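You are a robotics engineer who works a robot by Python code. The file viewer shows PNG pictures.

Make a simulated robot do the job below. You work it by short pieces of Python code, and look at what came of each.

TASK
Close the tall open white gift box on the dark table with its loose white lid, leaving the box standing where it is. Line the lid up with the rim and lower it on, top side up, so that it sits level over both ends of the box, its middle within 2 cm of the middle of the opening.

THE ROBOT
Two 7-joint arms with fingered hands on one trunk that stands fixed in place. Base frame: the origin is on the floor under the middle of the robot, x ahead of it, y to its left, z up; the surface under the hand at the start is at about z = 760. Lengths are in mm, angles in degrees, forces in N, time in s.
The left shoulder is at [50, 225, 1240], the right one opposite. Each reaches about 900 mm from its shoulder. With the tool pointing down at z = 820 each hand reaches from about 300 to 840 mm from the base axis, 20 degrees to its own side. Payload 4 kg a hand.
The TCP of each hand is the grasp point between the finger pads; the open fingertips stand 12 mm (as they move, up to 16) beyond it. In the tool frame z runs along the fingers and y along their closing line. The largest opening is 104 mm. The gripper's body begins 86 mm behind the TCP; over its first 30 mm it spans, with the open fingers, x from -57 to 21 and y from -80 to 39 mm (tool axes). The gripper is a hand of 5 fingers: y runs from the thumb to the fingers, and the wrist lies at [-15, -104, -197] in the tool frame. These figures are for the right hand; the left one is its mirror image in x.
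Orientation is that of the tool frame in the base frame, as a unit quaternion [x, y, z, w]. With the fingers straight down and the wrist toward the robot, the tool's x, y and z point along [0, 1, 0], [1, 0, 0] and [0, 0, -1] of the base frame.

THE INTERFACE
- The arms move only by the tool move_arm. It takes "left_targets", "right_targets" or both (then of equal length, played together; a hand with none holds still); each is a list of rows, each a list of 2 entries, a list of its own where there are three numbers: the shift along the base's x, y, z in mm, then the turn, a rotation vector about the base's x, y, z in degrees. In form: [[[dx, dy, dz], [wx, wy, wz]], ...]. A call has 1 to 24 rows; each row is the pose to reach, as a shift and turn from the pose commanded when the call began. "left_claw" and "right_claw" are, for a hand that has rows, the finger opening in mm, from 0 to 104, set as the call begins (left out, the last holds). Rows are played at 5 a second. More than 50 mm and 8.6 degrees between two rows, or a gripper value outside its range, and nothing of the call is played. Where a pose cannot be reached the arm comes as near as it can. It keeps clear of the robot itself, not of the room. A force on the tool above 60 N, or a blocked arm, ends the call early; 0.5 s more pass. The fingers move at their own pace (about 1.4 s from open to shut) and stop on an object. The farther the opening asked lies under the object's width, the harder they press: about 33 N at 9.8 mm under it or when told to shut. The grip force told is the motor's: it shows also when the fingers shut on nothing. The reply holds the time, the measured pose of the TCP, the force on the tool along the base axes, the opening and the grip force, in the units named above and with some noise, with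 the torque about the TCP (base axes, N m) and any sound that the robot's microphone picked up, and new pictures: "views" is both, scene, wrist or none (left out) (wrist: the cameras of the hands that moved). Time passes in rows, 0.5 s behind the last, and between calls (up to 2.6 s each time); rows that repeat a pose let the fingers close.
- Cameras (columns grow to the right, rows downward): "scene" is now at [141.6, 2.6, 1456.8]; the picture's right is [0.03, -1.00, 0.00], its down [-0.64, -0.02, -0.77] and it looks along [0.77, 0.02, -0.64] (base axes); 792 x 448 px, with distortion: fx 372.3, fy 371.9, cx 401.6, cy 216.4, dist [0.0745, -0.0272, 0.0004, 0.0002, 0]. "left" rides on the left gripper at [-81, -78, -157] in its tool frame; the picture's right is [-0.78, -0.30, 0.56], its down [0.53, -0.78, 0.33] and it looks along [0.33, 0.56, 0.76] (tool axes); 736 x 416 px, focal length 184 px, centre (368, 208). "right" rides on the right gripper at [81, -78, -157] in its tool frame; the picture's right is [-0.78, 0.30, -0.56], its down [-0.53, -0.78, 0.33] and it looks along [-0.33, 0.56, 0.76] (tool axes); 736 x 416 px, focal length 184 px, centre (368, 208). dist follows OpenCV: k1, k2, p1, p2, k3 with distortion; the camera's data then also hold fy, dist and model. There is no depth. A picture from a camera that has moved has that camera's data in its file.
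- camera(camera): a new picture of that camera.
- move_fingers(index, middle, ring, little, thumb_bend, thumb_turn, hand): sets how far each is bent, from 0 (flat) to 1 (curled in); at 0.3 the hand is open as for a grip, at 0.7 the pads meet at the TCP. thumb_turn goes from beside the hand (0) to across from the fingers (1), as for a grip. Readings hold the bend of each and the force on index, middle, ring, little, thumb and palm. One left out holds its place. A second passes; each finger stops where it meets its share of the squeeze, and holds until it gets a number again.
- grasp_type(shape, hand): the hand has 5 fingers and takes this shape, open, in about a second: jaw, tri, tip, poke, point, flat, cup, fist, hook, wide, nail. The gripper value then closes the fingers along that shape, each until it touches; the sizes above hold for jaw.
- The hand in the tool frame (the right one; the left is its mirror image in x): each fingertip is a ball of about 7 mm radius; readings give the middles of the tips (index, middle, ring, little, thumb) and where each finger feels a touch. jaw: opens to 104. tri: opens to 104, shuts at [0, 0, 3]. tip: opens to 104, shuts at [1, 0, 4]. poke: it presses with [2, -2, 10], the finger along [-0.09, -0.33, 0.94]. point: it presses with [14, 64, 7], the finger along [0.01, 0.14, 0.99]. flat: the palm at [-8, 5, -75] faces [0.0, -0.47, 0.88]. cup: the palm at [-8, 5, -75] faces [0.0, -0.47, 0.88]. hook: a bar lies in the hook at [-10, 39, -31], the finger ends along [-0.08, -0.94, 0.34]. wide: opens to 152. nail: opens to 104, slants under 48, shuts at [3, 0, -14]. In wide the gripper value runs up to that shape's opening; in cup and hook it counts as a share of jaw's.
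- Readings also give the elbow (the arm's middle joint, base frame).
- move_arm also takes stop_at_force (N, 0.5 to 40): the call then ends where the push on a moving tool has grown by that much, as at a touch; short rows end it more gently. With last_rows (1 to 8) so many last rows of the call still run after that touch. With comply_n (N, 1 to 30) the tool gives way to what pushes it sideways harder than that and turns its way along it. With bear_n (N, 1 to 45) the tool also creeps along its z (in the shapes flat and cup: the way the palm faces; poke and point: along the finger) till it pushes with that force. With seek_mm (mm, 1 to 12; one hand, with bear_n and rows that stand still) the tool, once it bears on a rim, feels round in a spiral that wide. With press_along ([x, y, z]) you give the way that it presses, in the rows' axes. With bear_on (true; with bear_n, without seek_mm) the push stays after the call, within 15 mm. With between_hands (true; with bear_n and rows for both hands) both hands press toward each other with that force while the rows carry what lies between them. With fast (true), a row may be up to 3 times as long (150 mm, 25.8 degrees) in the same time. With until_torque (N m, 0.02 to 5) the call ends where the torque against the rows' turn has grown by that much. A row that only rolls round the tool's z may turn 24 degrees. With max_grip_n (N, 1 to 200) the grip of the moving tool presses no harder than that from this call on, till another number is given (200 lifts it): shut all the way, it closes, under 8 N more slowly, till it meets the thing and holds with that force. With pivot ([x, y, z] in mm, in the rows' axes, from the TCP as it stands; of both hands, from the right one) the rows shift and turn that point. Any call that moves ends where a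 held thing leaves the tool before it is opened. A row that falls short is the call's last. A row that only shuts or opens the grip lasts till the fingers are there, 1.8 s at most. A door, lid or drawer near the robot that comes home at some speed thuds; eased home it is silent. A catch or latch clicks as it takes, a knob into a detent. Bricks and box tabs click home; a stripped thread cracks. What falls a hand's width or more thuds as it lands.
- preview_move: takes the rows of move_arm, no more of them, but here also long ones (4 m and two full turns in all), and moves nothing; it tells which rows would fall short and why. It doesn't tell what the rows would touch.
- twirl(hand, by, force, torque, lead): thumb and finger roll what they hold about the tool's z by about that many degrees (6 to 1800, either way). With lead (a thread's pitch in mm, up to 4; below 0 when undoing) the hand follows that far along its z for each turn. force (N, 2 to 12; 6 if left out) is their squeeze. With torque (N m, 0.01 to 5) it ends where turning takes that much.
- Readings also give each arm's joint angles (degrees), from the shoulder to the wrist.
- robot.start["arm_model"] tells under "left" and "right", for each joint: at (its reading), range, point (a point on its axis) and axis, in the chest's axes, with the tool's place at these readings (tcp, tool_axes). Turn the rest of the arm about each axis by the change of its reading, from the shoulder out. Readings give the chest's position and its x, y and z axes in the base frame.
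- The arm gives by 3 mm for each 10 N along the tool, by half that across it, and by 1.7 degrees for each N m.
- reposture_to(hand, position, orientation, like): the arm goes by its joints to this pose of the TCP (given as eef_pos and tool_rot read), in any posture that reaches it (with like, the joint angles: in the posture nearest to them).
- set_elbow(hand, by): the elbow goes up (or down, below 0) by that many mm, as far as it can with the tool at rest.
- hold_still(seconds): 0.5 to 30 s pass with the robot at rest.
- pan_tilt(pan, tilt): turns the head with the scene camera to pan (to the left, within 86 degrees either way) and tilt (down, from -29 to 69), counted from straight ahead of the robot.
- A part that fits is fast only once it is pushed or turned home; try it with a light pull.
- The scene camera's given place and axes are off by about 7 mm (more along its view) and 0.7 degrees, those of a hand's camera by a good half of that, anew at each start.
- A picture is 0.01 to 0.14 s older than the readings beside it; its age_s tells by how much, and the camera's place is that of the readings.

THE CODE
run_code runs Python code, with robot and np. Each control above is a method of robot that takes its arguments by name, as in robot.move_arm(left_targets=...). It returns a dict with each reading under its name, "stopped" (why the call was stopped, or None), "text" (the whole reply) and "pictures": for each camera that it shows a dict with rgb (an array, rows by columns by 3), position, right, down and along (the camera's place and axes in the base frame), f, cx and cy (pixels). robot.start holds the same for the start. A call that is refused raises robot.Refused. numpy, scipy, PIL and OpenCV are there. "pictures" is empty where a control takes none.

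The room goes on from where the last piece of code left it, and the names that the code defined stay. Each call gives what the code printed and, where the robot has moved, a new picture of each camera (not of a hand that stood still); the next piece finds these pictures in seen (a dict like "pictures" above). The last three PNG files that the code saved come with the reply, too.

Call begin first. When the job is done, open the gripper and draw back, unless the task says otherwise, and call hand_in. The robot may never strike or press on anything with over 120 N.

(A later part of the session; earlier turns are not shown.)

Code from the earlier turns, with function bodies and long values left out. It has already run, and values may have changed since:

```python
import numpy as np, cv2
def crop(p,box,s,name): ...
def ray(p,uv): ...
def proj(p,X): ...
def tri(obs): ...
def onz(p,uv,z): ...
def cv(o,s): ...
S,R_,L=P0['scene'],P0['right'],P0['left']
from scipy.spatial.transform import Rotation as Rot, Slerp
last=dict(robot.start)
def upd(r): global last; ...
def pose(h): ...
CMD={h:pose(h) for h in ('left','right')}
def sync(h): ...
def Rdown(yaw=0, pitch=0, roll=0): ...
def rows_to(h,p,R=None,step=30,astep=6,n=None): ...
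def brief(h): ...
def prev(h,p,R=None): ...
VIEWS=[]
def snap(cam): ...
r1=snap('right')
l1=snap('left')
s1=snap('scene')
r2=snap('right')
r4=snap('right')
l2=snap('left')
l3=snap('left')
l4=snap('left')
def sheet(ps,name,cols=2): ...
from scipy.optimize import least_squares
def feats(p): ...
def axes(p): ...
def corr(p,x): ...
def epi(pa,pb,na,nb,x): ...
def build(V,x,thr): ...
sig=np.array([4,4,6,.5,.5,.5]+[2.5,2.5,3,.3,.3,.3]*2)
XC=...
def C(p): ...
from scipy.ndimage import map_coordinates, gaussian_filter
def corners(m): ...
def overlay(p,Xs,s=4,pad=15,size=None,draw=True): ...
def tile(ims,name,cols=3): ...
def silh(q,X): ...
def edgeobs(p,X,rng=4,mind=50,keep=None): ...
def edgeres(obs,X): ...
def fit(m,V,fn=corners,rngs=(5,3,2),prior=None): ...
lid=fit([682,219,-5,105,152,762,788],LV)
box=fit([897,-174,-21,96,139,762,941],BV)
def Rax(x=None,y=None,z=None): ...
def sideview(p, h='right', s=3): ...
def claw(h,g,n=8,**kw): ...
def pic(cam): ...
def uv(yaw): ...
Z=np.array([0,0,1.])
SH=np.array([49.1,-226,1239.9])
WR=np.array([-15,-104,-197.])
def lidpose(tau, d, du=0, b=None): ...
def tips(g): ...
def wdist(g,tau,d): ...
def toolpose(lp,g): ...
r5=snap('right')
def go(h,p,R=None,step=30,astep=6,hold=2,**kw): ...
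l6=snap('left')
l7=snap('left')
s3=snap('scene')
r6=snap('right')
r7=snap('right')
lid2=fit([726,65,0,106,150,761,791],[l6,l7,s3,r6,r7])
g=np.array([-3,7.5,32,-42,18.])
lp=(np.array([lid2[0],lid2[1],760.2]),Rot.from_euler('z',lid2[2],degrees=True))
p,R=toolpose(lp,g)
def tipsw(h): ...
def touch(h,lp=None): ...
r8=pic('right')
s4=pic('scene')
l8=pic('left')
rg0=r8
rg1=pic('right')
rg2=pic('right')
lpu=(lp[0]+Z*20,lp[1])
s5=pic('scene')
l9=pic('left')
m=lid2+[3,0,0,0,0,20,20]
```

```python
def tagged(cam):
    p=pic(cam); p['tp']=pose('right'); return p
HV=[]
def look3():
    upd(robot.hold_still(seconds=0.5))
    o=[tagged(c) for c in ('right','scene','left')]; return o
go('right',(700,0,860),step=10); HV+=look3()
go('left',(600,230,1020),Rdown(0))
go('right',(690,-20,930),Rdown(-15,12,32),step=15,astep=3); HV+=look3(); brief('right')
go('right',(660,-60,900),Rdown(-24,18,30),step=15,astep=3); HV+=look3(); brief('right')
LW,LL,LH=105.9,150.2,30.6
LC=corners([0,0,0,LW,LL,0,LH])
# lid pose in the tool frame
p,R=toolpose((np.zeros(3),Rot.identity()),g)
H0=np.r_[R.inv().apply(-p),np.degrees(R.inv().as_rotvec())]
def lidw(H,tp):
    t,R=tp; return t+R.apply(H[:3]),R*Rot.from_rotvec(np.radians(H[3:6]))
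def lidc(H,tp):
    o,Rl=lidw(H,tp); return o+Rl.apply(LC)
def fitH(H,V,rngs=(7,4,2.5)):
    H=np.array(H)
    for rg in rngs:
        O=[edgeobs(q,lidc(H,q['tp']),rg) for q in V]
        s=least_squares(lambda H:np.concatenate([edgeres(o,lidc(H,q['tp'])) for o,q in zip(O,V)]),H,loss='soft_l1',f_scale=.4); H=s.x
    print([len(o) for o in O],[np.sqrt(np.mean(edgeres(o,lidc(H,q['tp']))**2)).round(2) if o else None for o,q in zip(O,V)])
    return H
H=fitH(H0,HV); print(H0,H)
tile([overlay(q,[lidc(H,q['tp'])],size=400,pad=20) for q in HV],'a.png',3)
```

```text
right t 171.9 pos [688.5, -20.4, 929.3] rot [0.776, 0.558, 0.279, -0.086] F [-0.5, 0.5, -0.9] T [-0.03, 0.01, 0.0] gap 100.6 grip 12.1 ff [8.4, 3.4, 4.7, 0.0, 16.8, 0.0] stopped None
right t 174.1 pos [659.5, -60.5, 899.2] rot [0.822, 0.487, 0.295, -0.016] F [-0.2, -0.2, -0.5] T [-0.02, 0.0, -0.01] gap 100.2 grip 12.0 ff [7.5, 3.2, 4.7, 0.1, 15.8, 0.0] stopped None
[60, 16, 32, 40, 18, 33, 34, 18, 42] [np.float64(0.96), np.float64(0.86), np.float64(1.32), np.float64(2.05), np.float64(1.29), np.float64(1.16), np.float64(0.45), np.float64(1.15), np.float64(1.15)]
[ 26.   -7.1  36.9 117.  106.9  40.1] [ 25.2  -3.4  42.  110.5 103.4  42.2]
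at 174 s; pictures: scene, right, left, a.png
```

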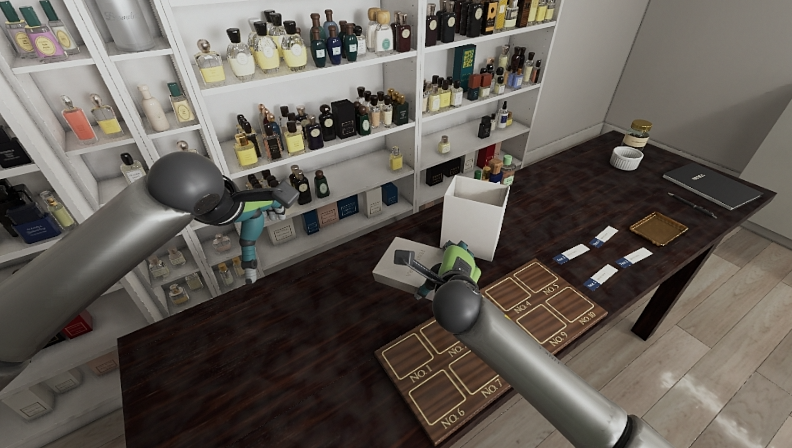

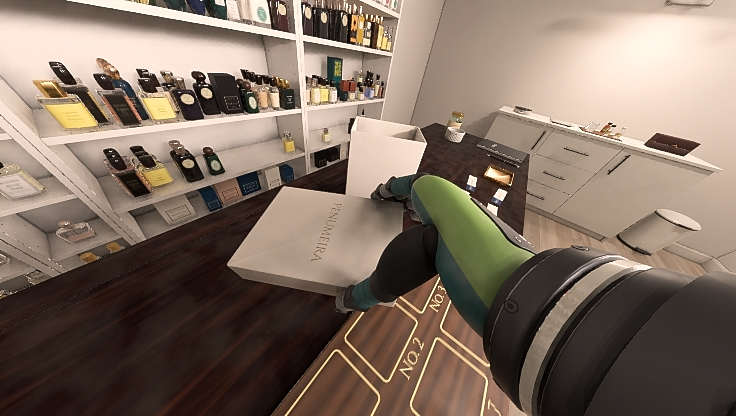

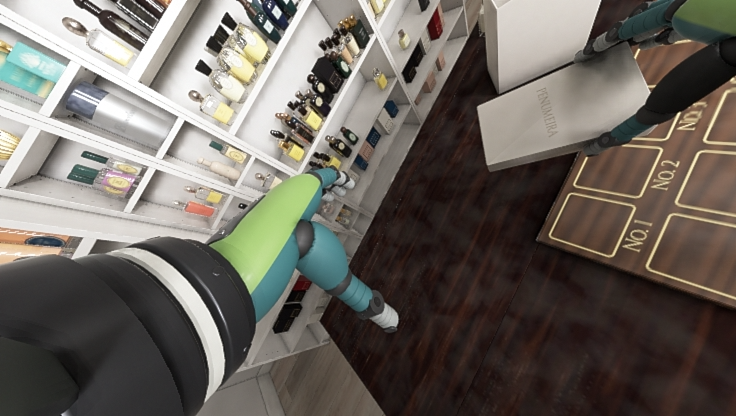

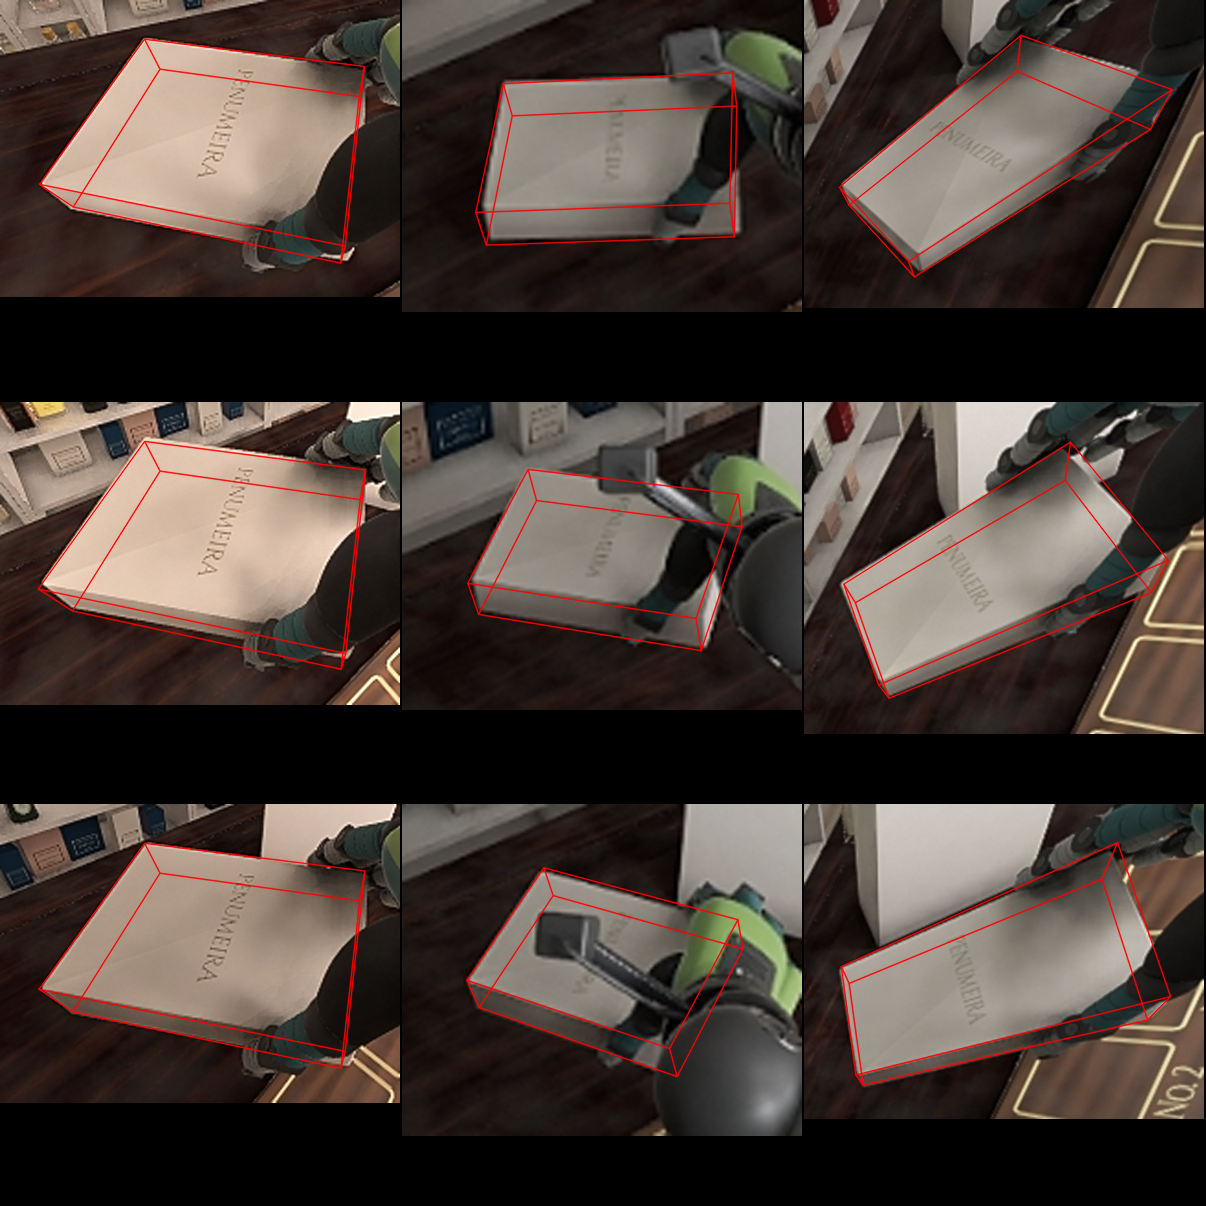

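```python
seq=[rg0,rg1,rg2,HV[0],HV[3],HV[6]]
for i in range(4):
    upd(robot.hold_still(seconds=2)); seq.append(tagged('right')); print(last['right_finger forces'],last['right_fingertips'],last['right_touch'])
g0=cv2.cvtColor(rg0['rgb'],cv2.COLOR_RGB2GRAY).astype(np.float32)
def hp(a): return a-cv2.GaussianBlur(a,(0,0),3)
def textshift(q):
    g1=cv2.cvtColor(q['rgb'],cv2.COLOR_RGB2GRAY).astype(np.float32); out=[]
    for (x0,y0,x1,y1) in ((325,197,348,225),(305,238,330,265)):
        T=cv2.resize(hp(g0)[y0:y1,x0:x1],None,fx=5,fy=5,interpolation=cv2.INTER_CUBIC); I=cv2.resize(hp(g1)[y0-8:y1+8,x0-8:x1+8],None,fx=5,fy=5,interpolation=cv2.INTER_CUBIC)
        _,mx,_,l=cv2.minMaxLoc(cv2.matchTemplate(I,T,cv2.TM_CCOEFF_NORMED)); out+=[l[0]/5-8,l[1]/5-8]
    return np.array(out)
for q in seq: print(textshift(q))
tile([cv2.resize(q['rgb'][175:315,215:415],None,fx=2.5,fy=2.5,interpolation=cv2.INTER_CUBIC) for q in seq[:9]],'a.png',3)
```

```text
[7.9, 3.3, 4.9, 0.0, 16.4, 0.0] [[5.9, 60.6, 1.4], [-11.8, 60.3, 3.5], [-27.3, 63.5, -1.0], [-42.8, 55.9, -18.0], [1.9, -56.3, 2.3]] [[4.5, 56.0, -0.7], [-11.5, 56.2, 2.0], [-28.1, 59.2, -8.9], None, [1.4, -48.2, -19.0]]
[8.0, 3.6, 5.6, 0.0, 17.4, 0.0] [[5.9, 60.6, 1.4], [-11.8, 60.3, 3.5], [-27.3, 63.5, -1.0], [-42.8, 55.9, -18.0], [0.3, -56.0, 2.0]] [[5.1, 55.9, -1.3], [-10.8, 55.9, 2.5], [-27.2, 60.4, -9.5], None, [1.4, -47.8, -19.2]]
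[7.8, 3.7, 5.3, 0.0, 17.2, 0.0] [[5.9, 60.6, 1.4], [-11.8, 60.3, 3.5], [-27.3, 63.5, -1.0], [-42.8, 55.9, -18.0], [0.3, -56.0, 2.0]] [[5.0, 56.7, -1.4], [-10.6, 56.2, 3.0], [-27.0, 59.1, -10.0], None, [1.2, -47.8, -19.8]]
[7.8, 3.6, 5.3, 0.0, 17.2, 0.1] [[5.9, 60.6, 1.4], [-11.8, 60.3, 3.5], [-27.3, 63.5, -1.0], [-42.8, 55.9, -18.0], [0.3, -56.0, 2.0]] [[4.7, 55.2, -0.7], [-11.4, 55.8, 1.8], [-27.3, 58.5, -9.6], None, [1.5, -47.7, -19.5]]
[0. 0. 0. 0.]
[-0.4  2.  -0.2  1.2]
[ 0.4  0.2  0.  -1. ]
[ 0.   0.2  0.  -0.8]
[ 0.2  0.2  0.  -0.8]
[ 0.   1.2 -0.4  0. ]
[ 0.2  0.4 -0.2 -1. ]
[ 0.2  1.   0.2 -0.4]
[ 0.2  0.8  0.  -0.8]
[ 0.2  0.8  0.  -0.8]
at 182 s; pictures: scene, a.png
```

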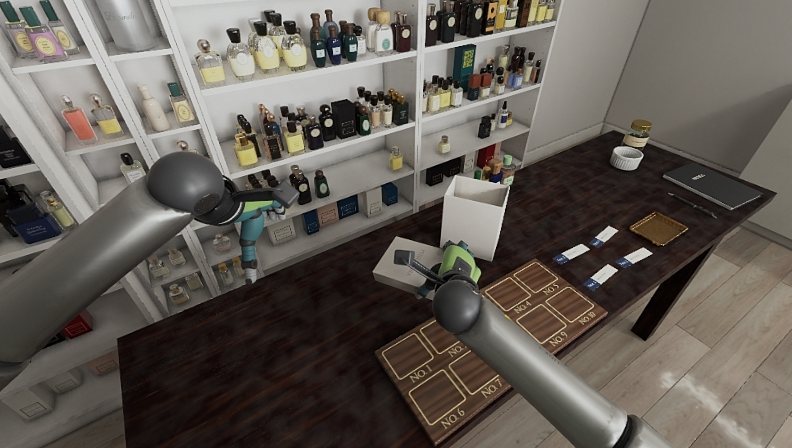

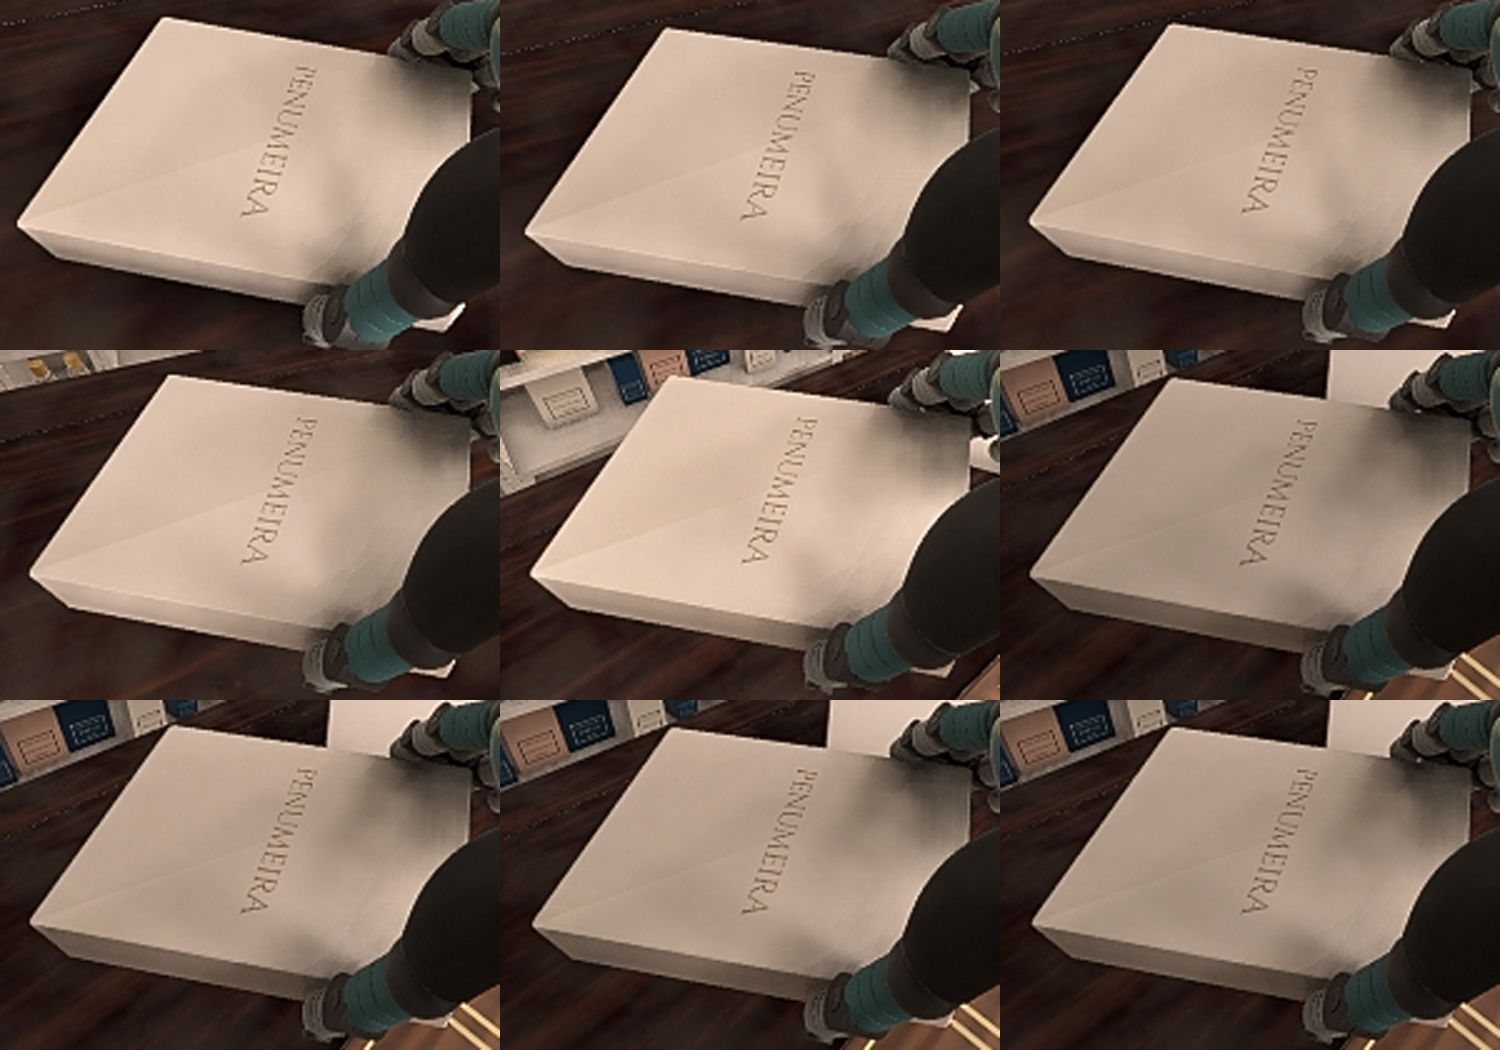

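```python
for i in range(6):
    r=robot.camera(camera='right'); q=r['pictures']['right']
    t=np.array(r['right_eef_pos']) if 'right_eef_pos' in r else None
    print(r.get('time'),t,r.get('right_tool_rot'),q['position'],np.round(q['along']*1000,1))
for i in range(4):
    r=upd(robot.hold_still(seconds=0.5)); q=pic('right'); t,R=pose('right')
    print(r['time'],r['right_eef_pos'],r['right_tool_rot'],q['position'],R.inv().apply(q['position']-t),np.round(R.inv().apply(q['along'])*1000,1))
print(CMD['right'][0],CMD['right'][1].as_quat().round(4).tolist())
```

```text
None None None [ 550.5   -5.7 1050.4] [ 690.3 -318.4 -649.7]
None None None [ 550.5   -5.7 1050.4] [ 690.3 -318.4 -649.7]
None None None [ 550.5   -5.7 1050.4] [ 690.3 -318.4 -649.7]
None None None [ 550.5   -5.7 1050.4] [ 690.3 -318.4 -649.7]
None None None [ 550.5   -5.7 1050.4] [ 690.3 -318.4 -649.7]
None None None [ 550.5   -5.7 1050.4] [ 690.3 -318.4 -649.7]
182.6 [659.6, -60.5, 899.2] [0.822, 0.487, 0.295, -0.015] [ 550.5   -5.7 1050.4] [  80.5  -77.4 -159. ] [-333.9  555.3  761.7]
183.1 [659.6, -60.5, 899.2] [0.822, 0.487, 0.295, -0.015] [ 550.5   -5.7 1050.4] [  80.5  -77.4 -159. ] [-333.9  555.3  761.7]
183.7 [659.6, -60.5, 899.2] [0.822, 0.487, 0.295, -0.015] [ 550.5   -5.7 1050.4] [  80.5  -77.4 -159. ] [-333.9  555.3  761.7]
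184.2 [659.6, -60.5, 899.2] [0.822, 0.487, 0.295, -0.015] [ 550.5   -5.7 1050.4] [  80.5  -77.4 -159. ] [-333.9  555.3  761.7]
[660. -60. 900.] [0.8222, 0.4856, 0.2967, -0.0125]
at 184 s; pictures: scene
```

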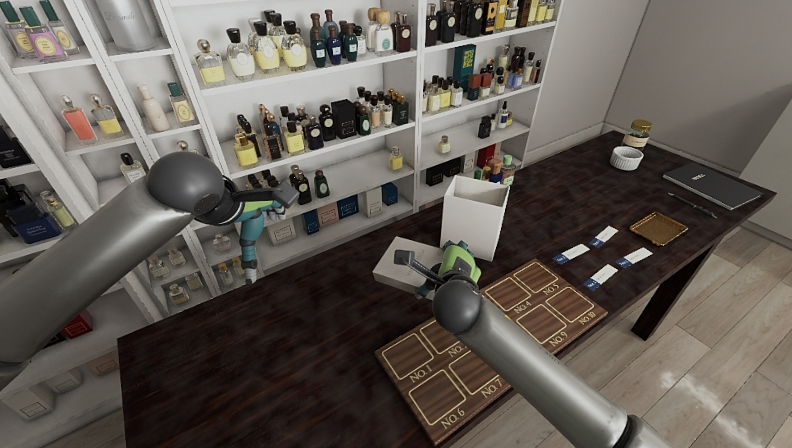

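```python
for q in (HV[0],HV[3],HV[6]):
    t,R=q['tp']; print(R.inv().apply(q['position']-t),np.round(R.inv().apply(q['along'])*1000,1))
MT=[]
for q in (HV[0],HV[3],HV[6]):
    t,R=q['tp']; MT.append((R.inv().apply(q['position']-t),R.inv()*Rot.from_matrix(axes(q))))
t,R=np.array(robot.start['right_eef_pos']),Rot.from_quat(robot.start['right_tool_rot']); MT.append((R.inv().apply(R_['position']-t),R.inv()*Rot.from_matrix(axes(R_))))
mt=np.mean([m[0] for m in MT],0); mR=Rot.concatenate([m[1] for m in MT]).mean(); print(mt)
def tp_from(q):
    R=Rot.from_matrix(axes(q))*mR.inv(); return q['position']-R.apply(mt),R
def look3():
    upd(robot.hold_still(seconds=0.5))
    o=[pic(c) for c in ('right','scene','left')]; tp=tp_from(o[0])
    for q in o: q['tp']=tp
    return o
for i in (0,3,6):
    tp=tp_from(HV[i])
    for q in HV[i:i+3]: q['tp']=tp
# general edge finder
def projN(q,X):
    d=(np.atleast_2d(X)-q['position'])@axes(q); x=d[:,0]/d[:,2]; y=d[:,1]/d[:,2]
    if 'dist' in q:
        k1,k2,p1,p2,k3=q['dist']; r=x*x+y*y; c=1+k1*r+k2*r*r
        x,y=x*c+2*p1*x*y+p2*(r+2*x*x), y*c+p1*(r+2*y*y)+2*p2*x*y
    return np.c_[q['cx']+q['f']*x,q['cy']+q.get('fy',q['f'])*y]
def Cx(p,x):
    o,A=corr(p,x); q={k:p[k] for k in ('f','cx','cy','fy','dist') if k in p}; q.update(position=o,right=A[:,0],down=A[:,1],along=A[:,2]); return q
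def edges2(p,X,rng=3,dark=75,E=None,occ=None):
    q=C(p); U,Es=silh(q,X); g=p['rgb'].astype(float).min(2); sat=p['rgb'].astype(float).max(2)-g; out=[]
    for i,j in Es:
        d=U[j]-U[i]; Ln=np.linalg.norm(d)
        if Ln<5: continue
        n=np.array([d[1],-d[0]])/Ln
        if n@(U[i]-U.mean(0))<0: n=-n
        for t in np.linspace(.12,.88,max(2,int(Ln/4))):
            Xp=X[i]+t*(X[j]-X[i]); c=projN(q,Xp)[0]
            if not(7<c[0]<g.shape[1]-7 and 7<c[1]<g.shape[0]-7): continue
            if occ is not None and cv2.pointPolygonTest(occ,(float(c[0]),float(c[1])),True)>-4: continue
            ss=np.arange(-rng-3,rng+3.01,.25); pr=map_coordinates(g,[c[1]+ss*n[1],c[0]+ss*n[0]],order=1)
            dg=pr[4:-12]-pr[12:-4]; k=np.argmax(dg)+8
            hi=pr[k-8:k-4].mean(); lo=pr[k+5:k+9].mean()
            if hi-lo<35 or lo>dark or hi<60 or k in (8,len(pr)-9): continue
            if pr[k+5:k+9].max()>dark+10: continue
            seg=pr[k-5:k+6]; mid=(hi+lo)/2; kk=np.where((seg[:-1]>=mid)&(seg[1:]<mid))[0]
            if len(kk)!=1: continue
            kk=kk[0]; s0=ss[k-5+kk]+.25*(seg[kk]-mid)/(seg[kk]-seg[kk+1])
            out.append((i,j,t,*(c+s0*n),*n))
    return np.array(out).reshape(-1,7)
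def eres(q,o,X):
    if len(o)==0: return np.zeros(0)
    i=o[:,0].astype(int); j=o[:,1].astype(int); Xp=X[i]+o[:,2:3]*(X[j]-X[i])
    return ((projN(q,Xp)-o[:,3:5])*o[:,5:7]).sum(1)
M=build(VIEWS,XC,1.5); print(len(M),sum(len(m[2]) for m in M))
BV=[S,s1,R_,L,r1,r2,r4,l1,l3,l4,r5,l6,l7,s3,r6]
LV1=[S,R_,L,l1,l2,l4,r1]; LV2=[l6,l7,s3,r6,r7]
def unpack(z):
    x=z[:18]; W,Ln,Hh,zt=z[18:22]; b=np.r_[z[22:27],zt,z[27]]
    return x,np.r_[z[28:31],W,Ln,zt,zt+Hh],np.r_[z[31:34],W,Ln,zt,zt+Hh],b,z[34:40],corners([0,0,0,W,Ln,0,Hh]),z[40:43]
z=np.r_[XC,106,150,30.5,760.5,box[:5],box[6],lid[:3],lid2[:3],H,0,0,0]
def items(z):
    x,m1,m2,b,H,LCc,bias=unpack(z)
    it=[(p,corners(m1)) for p in LV1]+[(p,corners(m2)) for p in LV2]+[(p,corners(b)) for p in BV]
    for q in HV:
        o,Rl=lidw(H,q['tp']); it.append((q,o+Rl.apply(LCc)))
    return it
for rg in (3,2):
    O=[edges2(p,X,rg) for p,X in items(z)]
    def f(z):
        x=z[:18]; bi=dict(zip(('scene','left','right'),z[40:43]))
        return np.concatenate([epi(*m,x)/np.sqrt(max(1,len(m[2])/20))/0.4 for m in M]+[x/sig]+[(eres(Cx(p,x),o,X)+bi[p['cam']])/0.5 for (p,X),o in zip(items(z),O)]+[z[40:43]/.3,[(z[18]-105.8)/.3]])
    s=least_squares(f,z,loss='soft_l1',max_nfev=15); z=s.x; XC=z[:18]
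    print(np.round(XC,2).tolist()); print(*unpack(z)[1:5],z[40:43],sep='\n')
    print([(p['cam'][0],len(o),float(np.median(np.abs(eres(C(p),o,X))).round(2))) for (p,X),o in zip(items(z),O) if len(o)])
```

```text
[  80.   -78.1 -157.7] [-333.2  555.4  761.9]
[  81.6  -74.7 -158. ] [-333.1  553.8  763.2]
[  80.6  -77.6 -158.7] [-334.4  556.8  760.4]
[  81.   -77.1 -157.8]
105 9862
[6.59, 1.47, -3.05, 0.75, 0.71, 0.58, 3.79, 4.23, -8.33, 0.37, 0.12, 0.2, -1.08, 3.32, -2.3, -0.05, 0.63, 0.49]
[675.7 214.    5.8 104.4 148.5 760.3 790. ]
[721.9  57.7   0.4 104.4 148.5 760.3 790. ]
[ 895.4 -180.1  -21.1   95.2  139.9  760.3  936.1]
[ 20.8  -8.2  36.7 113.3 104.6  43.8]
[0.2 0.5 0.3]
[('s', 55, 0.3), ('r', 65, 0.44), ('l', 46, 0.41), ('l', 72, 0.5), ('l', 113, 0.55), ('l', 75, 0.44), ('r', 42, 0.39), ('l', 82, 0.4), ('l', 72, 0.81), ('s', 51, 0.34), ('r', 66, 0.34), ('r', 71, 0.36), ('s', 51, 0.28), ('s', 54, 0.29), ('r', 36, 0.6), ('l', 47, 0.44), ('r', 43, 0.33), ('r', 67, 0.48), ('r', 52, 0.24), ('l', 17, 0.53), ('l', 38, 0.65), ('l', 21, 0.53), ('r', 76, 0.35), ('l', 49, 0.9), ('l', 36, 0.79), ('s', 54, 0.28), ('r', 46, 0.5), ('r', 90, 0.5), ('s', 43, 0.5), ('l', 97, 0.5), ('r', 68, 0.27), ('s', 35, 0.23), ('l', 79, 0.58), ('r', 76, 0.41), ('s', 31, 0.11), ('l', 88, 0.39)]
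[6.67, 1.67, -3.37, 0.75, 0.71, 0.57, 3.85, 4.57, -8.7, 0.36, 0.12, 0.2, -1.16, 3.59, -2.51, -0.04, 0.63, 0.48]
[675.3 214.    5.8 104.6 148.6 760.3 789.9]
[721.5  57.7   0.4 104.6 148.6 760.3 789.9]
[ 895.1 -180.2  -21.2   95.5  140.   760.3  935.9]
[ 20.7  -8.5  36.8 113.6 104.7  44. ]
[0.2 0.5 0.3]
[('s', 55, 0.28), ('r', 65, 0.45), ('l', 46, 0.4), ('l', 71, 0.5), ('l', 113, 0.52), ('l', 75, 0.44), ('r', 41, 0.38), ('l', 82, 0.38), ('l', 69, 0.81), ('s', 51, 0.32), ('r', 66, 0.3), ('r', 71, 0.4), ('s', 51, 0.27), ('s', 53, 0.28), ('r', 35, 0.56), ('l', 48, 0.45), ('r', 44, 0.33), ('r', 66, 0.42), ('r', 53, 0.27), ('l', 16, 0.5), ('l', 35, 0.71), ('l', 18, 0.52), ('r', 75, 0.41), ('l', 48, 0.87), ('l', 35, 0.74), ('s', 54, 0.27), ('r', 46, 0.45), ('r', 90, 0.45), ('s', 42, 0.45), ('l', 93, 0.49), ('r', 64, 0.21), ('s', 34, 0.28), ('l', 73, 0.55), ('r', 75, 0.42), ('s', 30, 0.09), ('l', 89, 0.4)]
at 184 s; pictures: none, as the robot has not moved
```

```python
x_,m1,m2,box,H,LC,_=unpack(z)
RH=Rot.from_rotvec(np.radians(H[3:]))
for q in last['right_touch']:
    if q is not None: print(RH.inv().apply(np.array(q)-H[:3]))
print('TCP in lid',RH.inv().apply(-H[:3]),'wrist',RH.inv().apply(WR-H[:3]))
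def tool_for(lp,H):
    o,Rl=lp; R=Rl*Rot.from_rotvec(np.radians(H[3:6])).inv(); return o-R.apply(H[:3]),R
for t,d in ((0,-10),(0,4),(0,15),(0,27),(3,9),(5,12),(8,17),(12,23),(16,27)):
    p,R=tool_for(lidpose(t,d),H); print(t,d,p,np.linalg.norm(p+R.apply(WR)-SH).round(1))
# left viewpoint
tl,Rl_=pose('left'); ql=pic('left'); ml=Rl_.inv().apply(ql['position']-tl); mA=Rl_.inv().as_matrix()@axes(ql)
SHL=np.array([49.1,224,1239.9]); WL=np.array([15,-104,-197.])
tg=corners([box[0],box[1],box[2],120,165,800,985]); rng=np.random.default_rng(0); res=[]
hand=np.array([[0,-85,-15],[0,85,-12],[45,78,-36],[0,0,0],[0,20,-80],[-81,-78,-157]])
ub,vb=uv(box[2]); bc=np.array([box[0],box[1],936])
for i in range(60000):
    e=rng.uniform([-80,-10,-50],[10,60,20]); R=Rdown(*e); cam=rng.uniform([650,-20,960],[820,160,1080]); t=cam-R.apply(ml)
    if np.linalg.norm(t+R.apply(WL)-SHL)>655: continue
    A=R.as_matrix()@mA; d=(tg-cam)@A
    if d[:,2].min()<50: continue
    U=d[:,:2]/d[:,2:]*184+[368,208]
    if U[:,0].min()<410 or U[:,0].max()>700 or U[:,1].min()<20 or U[:,1].max()>396: continue
    Hh=t+R.apply(hand)
    if Hh[:,2].min()<830 or ((Hh-bc)@vb).min()<150 or Hh[:,0].max()>920: continue
    dv=cam-bc; res.append((np.degrees(np.arctan2(dv@vb,-dv@ub))-0.12*np.linalg.norm(dv),e,t,cam))
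res.sort(key=lambda a:-a[0])
for r in res[:6]: print(r)
```

```text
[ 56.9 -41.7  27.7]
[ 57.7 -53.1  16. ]
[ 56.6 -73.1  17.4]
[-47.9 -43.2  28.6]
TCP in lid [  1.9 -39.   18. ] wrist [-132.6 -153.4  154.7]
0 -10 [ 882.7 -217.2  963.9] 683.1
0 4 [ 882.7 -217.2  949.9] 686.1
0 15 [ 882.7 -217.2  938.9] 688.6
0 27 [ 882.7 -217.2  926.9] 691.6
3 9 [ 881.9 -216.9  947.5] 681.1
5 12 [ 881.4 -216.7  946.1] 678.0
8 17 [ 880.6 -216.4  943.6] 674.0
12 23 [ 879.5 -216.   940.6] 669.7
16 27 [ 878.1 -215.5  939.4] 665.8
(np.float64(-9.318072659248628), array([  3.7,   8.5, -43.1]), array([802.8,  79.1, 891.7]), array([ 699.5,  111.4, 1050.1]))
(np.float64(-9.690288032732859), array([  8. ,  -3.3, -40.6]), array([777.8,  98.2, 897. ]), array([ 702.6,  131.7, 1070.4]))
(np.float64(-10.884480763285374), array([  3.4,  -7.6, -42.8]), array([757.4,  84. , 896.2]), array([ 696.7,  133.9, 1071.2]))
(np.float64(-11.245545291964397), array([  8.4,   6.2, -45.3]), array([791.2,  73.3, 891. ]), array([ 689.9,  106.4, 1050.6]))
(np.float64(-11.370971211278892), array([ -2.5,   4.4, -40.1]), array([780.5,  89.1, 893.7]), array([ 691.3,  127.9, 1059.1]))
(np.float64(-12.253735196888975), array([ -0.3,   5.6, -45.3]), array([781.3, 105.2, 894.4]), array([ 687.9,  154. , 1054.8]))
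at 184 s; pictures: none, as the robot has not moved
```

```python
TCH=np.array([[5,56,-1],[-11,56,2.3],[-27.2,59.3,-9.6],[1.3,-47.8,-19.4]])
def tres(H,W=105.6,Ln=149.5,Hh=30):
    T=Rot.from_rotvec(np.radians(H[3:6])).inv().apply(TCH-H[:3])
    return np.r_[T[:3,0]-W/2,T[3,0]+W/2,T[3,2]-Hh+1,T[0,2]-Hh+1,T[2,1]+Ln/2]
O=[edges2(p,X,2) for p,X in items(z)]
def f2(z):
    return np.r_[f(z),tres(z[34:40])/0.25,(z[31]-725.7)/0.3,(z[18]-105.8)/.1]
s=least_squares(f2,z,loss='soft_l1',max_nfev=15); z=s.x; XC=z[:18]
x_,m1,m2,box,H,LC,BI=unpack(z); print(np.round(XC,2).tolist(),m2,box,H,BI,tres(H),sep='\n')
for t,d in ((5,12),(8,17),(12,23),(16,27)):
    p,R=tool_for(lidpose(t,d),H); print(t,d,p,np.linalg.norm(p+R.apply(WR)-SH).round(1))
def hover(tau,dz,d=None):
    o,Rl=lidpose(tau,0 if d is None else d); return o+Z*dz,Rl
p,R=tool_for(hover(12,20),H); print('hover',p,np.linalg.norm(p+R.apply(WR)-SH).round(1))
go('right',(680,-150,1030),R,step=15,astep=3)
go('left',(740,130,930),Rdown(2,6,-42)); go('left',(785,85,895),Rdown(2,6,-42),step=15); brief('left')
go('right',p+[-30,0,30],R,step=15); go('right',p,R,step=8); brief('right')
A1=look3()
tile([overlay(q,[lidc(H,q['tp']),corners(box)],size=600,pad=20) for q in A1],'a.png',3)
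```

```text
[6.68, 0.71, -2.61, 0.74, 0.72, 0.58, 3.53, 3.38, -8.29, 0.36, 0.13, 0.21, -0.95, 2.61, -1.9, -0.07, 0.66, 0.49]
[722.8  57.5   0.4 105.3 149.2 760.2 790.2]
[ 896.2 -180.5  -21.2   96.   140.5  760.2  936.3]
[ 20.5  -7.   37.3 113.9 104.8  44.4]
[0.1 0.3 0.1]
[ 2.5  2.6  3.4  2.6  0.1 -0.1  1.1]
5 12 [ 880.8 -216.3  946.9] 676.3
8 17 [ 880.  -216.   944.2] 672.5
12 23 [ 878.9 -215.6  941.1] 668.3
16 27 [ 877.5 -215.1  939.8] 664.5
hover [ 877.6 -215.1  984.4] 655.8
left t 190.6 pos [784.0, 81.2, 894.8] rot [0.635, 0.683, -0.215, 0.29] F [-0.1, -0.4, 0.1] T [0.0, 0.02, -0.02] gap 137.8 grip 0.1 ff [0.0, 0.1, 0.0, 0.0, 0.0, 0.0] stopped None
right t 195.4 pos [877.2, -216.5, 983.4] rot [0.775, 0.522, 0.356, -0.033] F [-0.5, -0.8, -0.9] T [0.0, 0.01, -0.01] gap 100.2 grip 11.9 ff [8.0, 4.0, 4.8, 0.1, 17.0, 0.0] stopped None
at 196 s; pictures: scene, right, left, a.png
```

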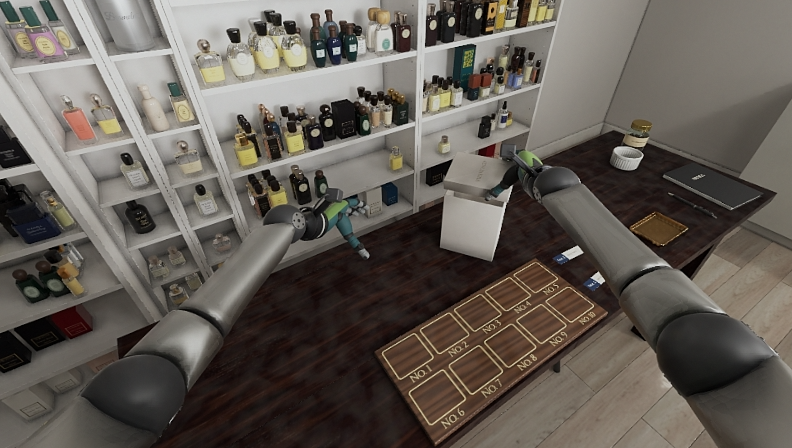

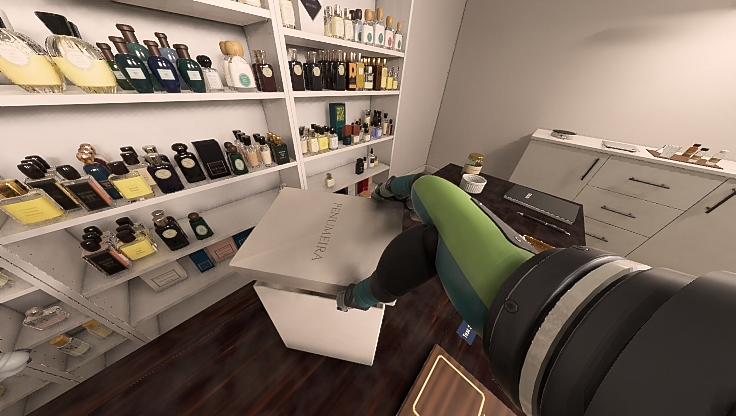

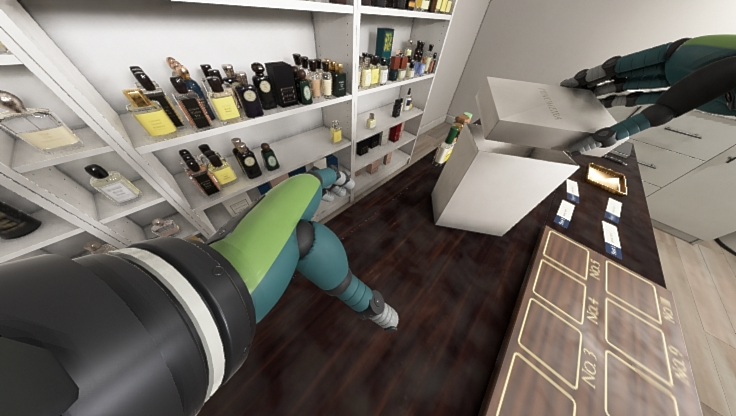

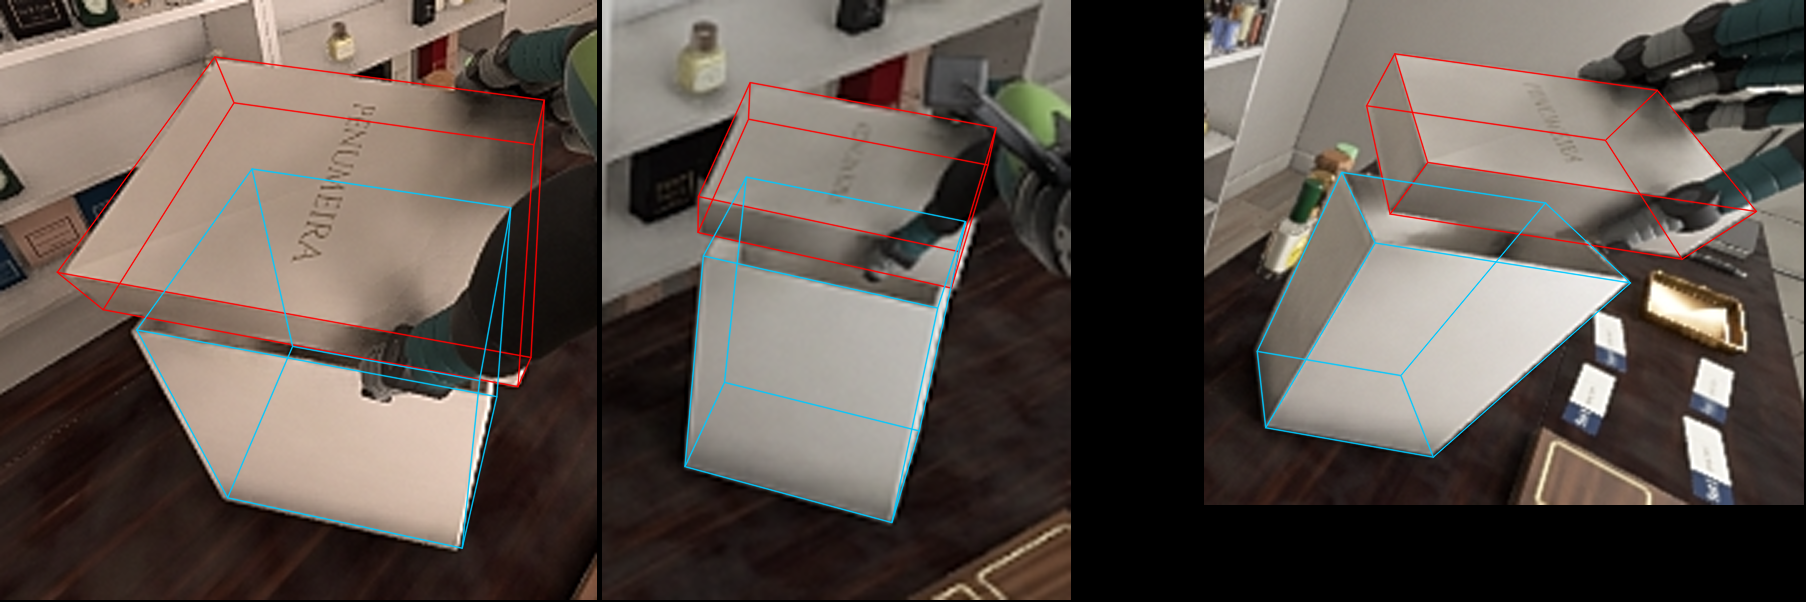

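```python
def rel(tp,b=None):
    b=box if b is None else b
    Rb=Rot.from_euler('z',b[2],degrees=True); c=np.array([b[0],b[1],b[6]])
    o,Rl=lidw(H,tp); print('lid centre',Rb.inv().apply(o-c),'rpy',(Rb.inv()*Rl).as_euler('xyz',degrees=True))
    print(Rb.inv().apply(lidc(H,tp)[:4]-c).round(1).tolist())
rel(A1[0]['tp']); rel(pose('right')); rel(CMD['right'])
p,R=tool_for(hover(12,4),H)
go('right',p,R,step=3,stop_at_force=2); brief('right')
A2=look3(); rel(A2[0]['tp']); rel(pose('right')); rel(CMD['right'])
top=lambda b: corners(np.r_[b[:5],b[6]-40,b[6]])
tile([overlay(q,[lidc(H,q['tp']),top(box)],size=620,pad=8,draw=dr) for dr in (True,False) for q in A2],'a.png',3)
```

```text
lid centre [-1.4 -1.1 30.3] rpy [  0.  -12.   -0.1]
[[-53.1, -75.5, 19.3], [50.0, -75.8, 41.3], [50.3, 73.4, 41.3], [-52.7, 73.6, 19.3]]
lid centre [-1.  -1.4 29.1] rpy [  0.1 -12.   -0. ]
[[-52.5, -76.0, 18.1], [50.5, -76.0, 39.9], [50.5, 73.1, 40.2], [-52.5, 73.2, 18.3]]
lid centre [-1.  -0.  29.9] rpy [ -0. -12.  -0.]
[[-52.6, -74.6, 19.0], [50.5, -74.6, 40.9], [50.5, 74.6, 40.9], [-52.6, 74.6, 19.0]]
right t 197.7 pos [876.2, -215.7, 967.4] rot [0.775, 0.522, 0.356, -0.033] F [-0.2, -0.1, -0.3] T [-0.03, 0.03, 0.0] gap 100.2 grip 11.9 ff [7.9, 4.0, 5.2, 0.1, 17.2, 0.1] stopped None
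lid centre [-1.4  0.7 12.7] rpy [ -0.  -12.   -0.1]
[[-53.1, -73.8, 1.8], [50.0, -73.9, 23.7], [50.2, 75.2, 23.6], [-52.8, 75.4, 1.7]]
lid centre [-2.2 -0.9 13.2] rpy [  0.1 -12.   -0. ]
[[-53.7, -75.5, 2.2], [49.4, -75.5, 24.0], [49.4, 73.6, 24.3], [-53.7, 73.7, 2.4]]
lid centre [-1.  -0.  13.9] rpy [ -0. -12.  -0.]
[[-52.6, -74.6, 3.0], [50.5, -74.6, 24.9], [50.5, 74.6, 24.9], [-52.6, 74.6, 3.0]]
at 198 s; pictures: scene, right, a.png
```

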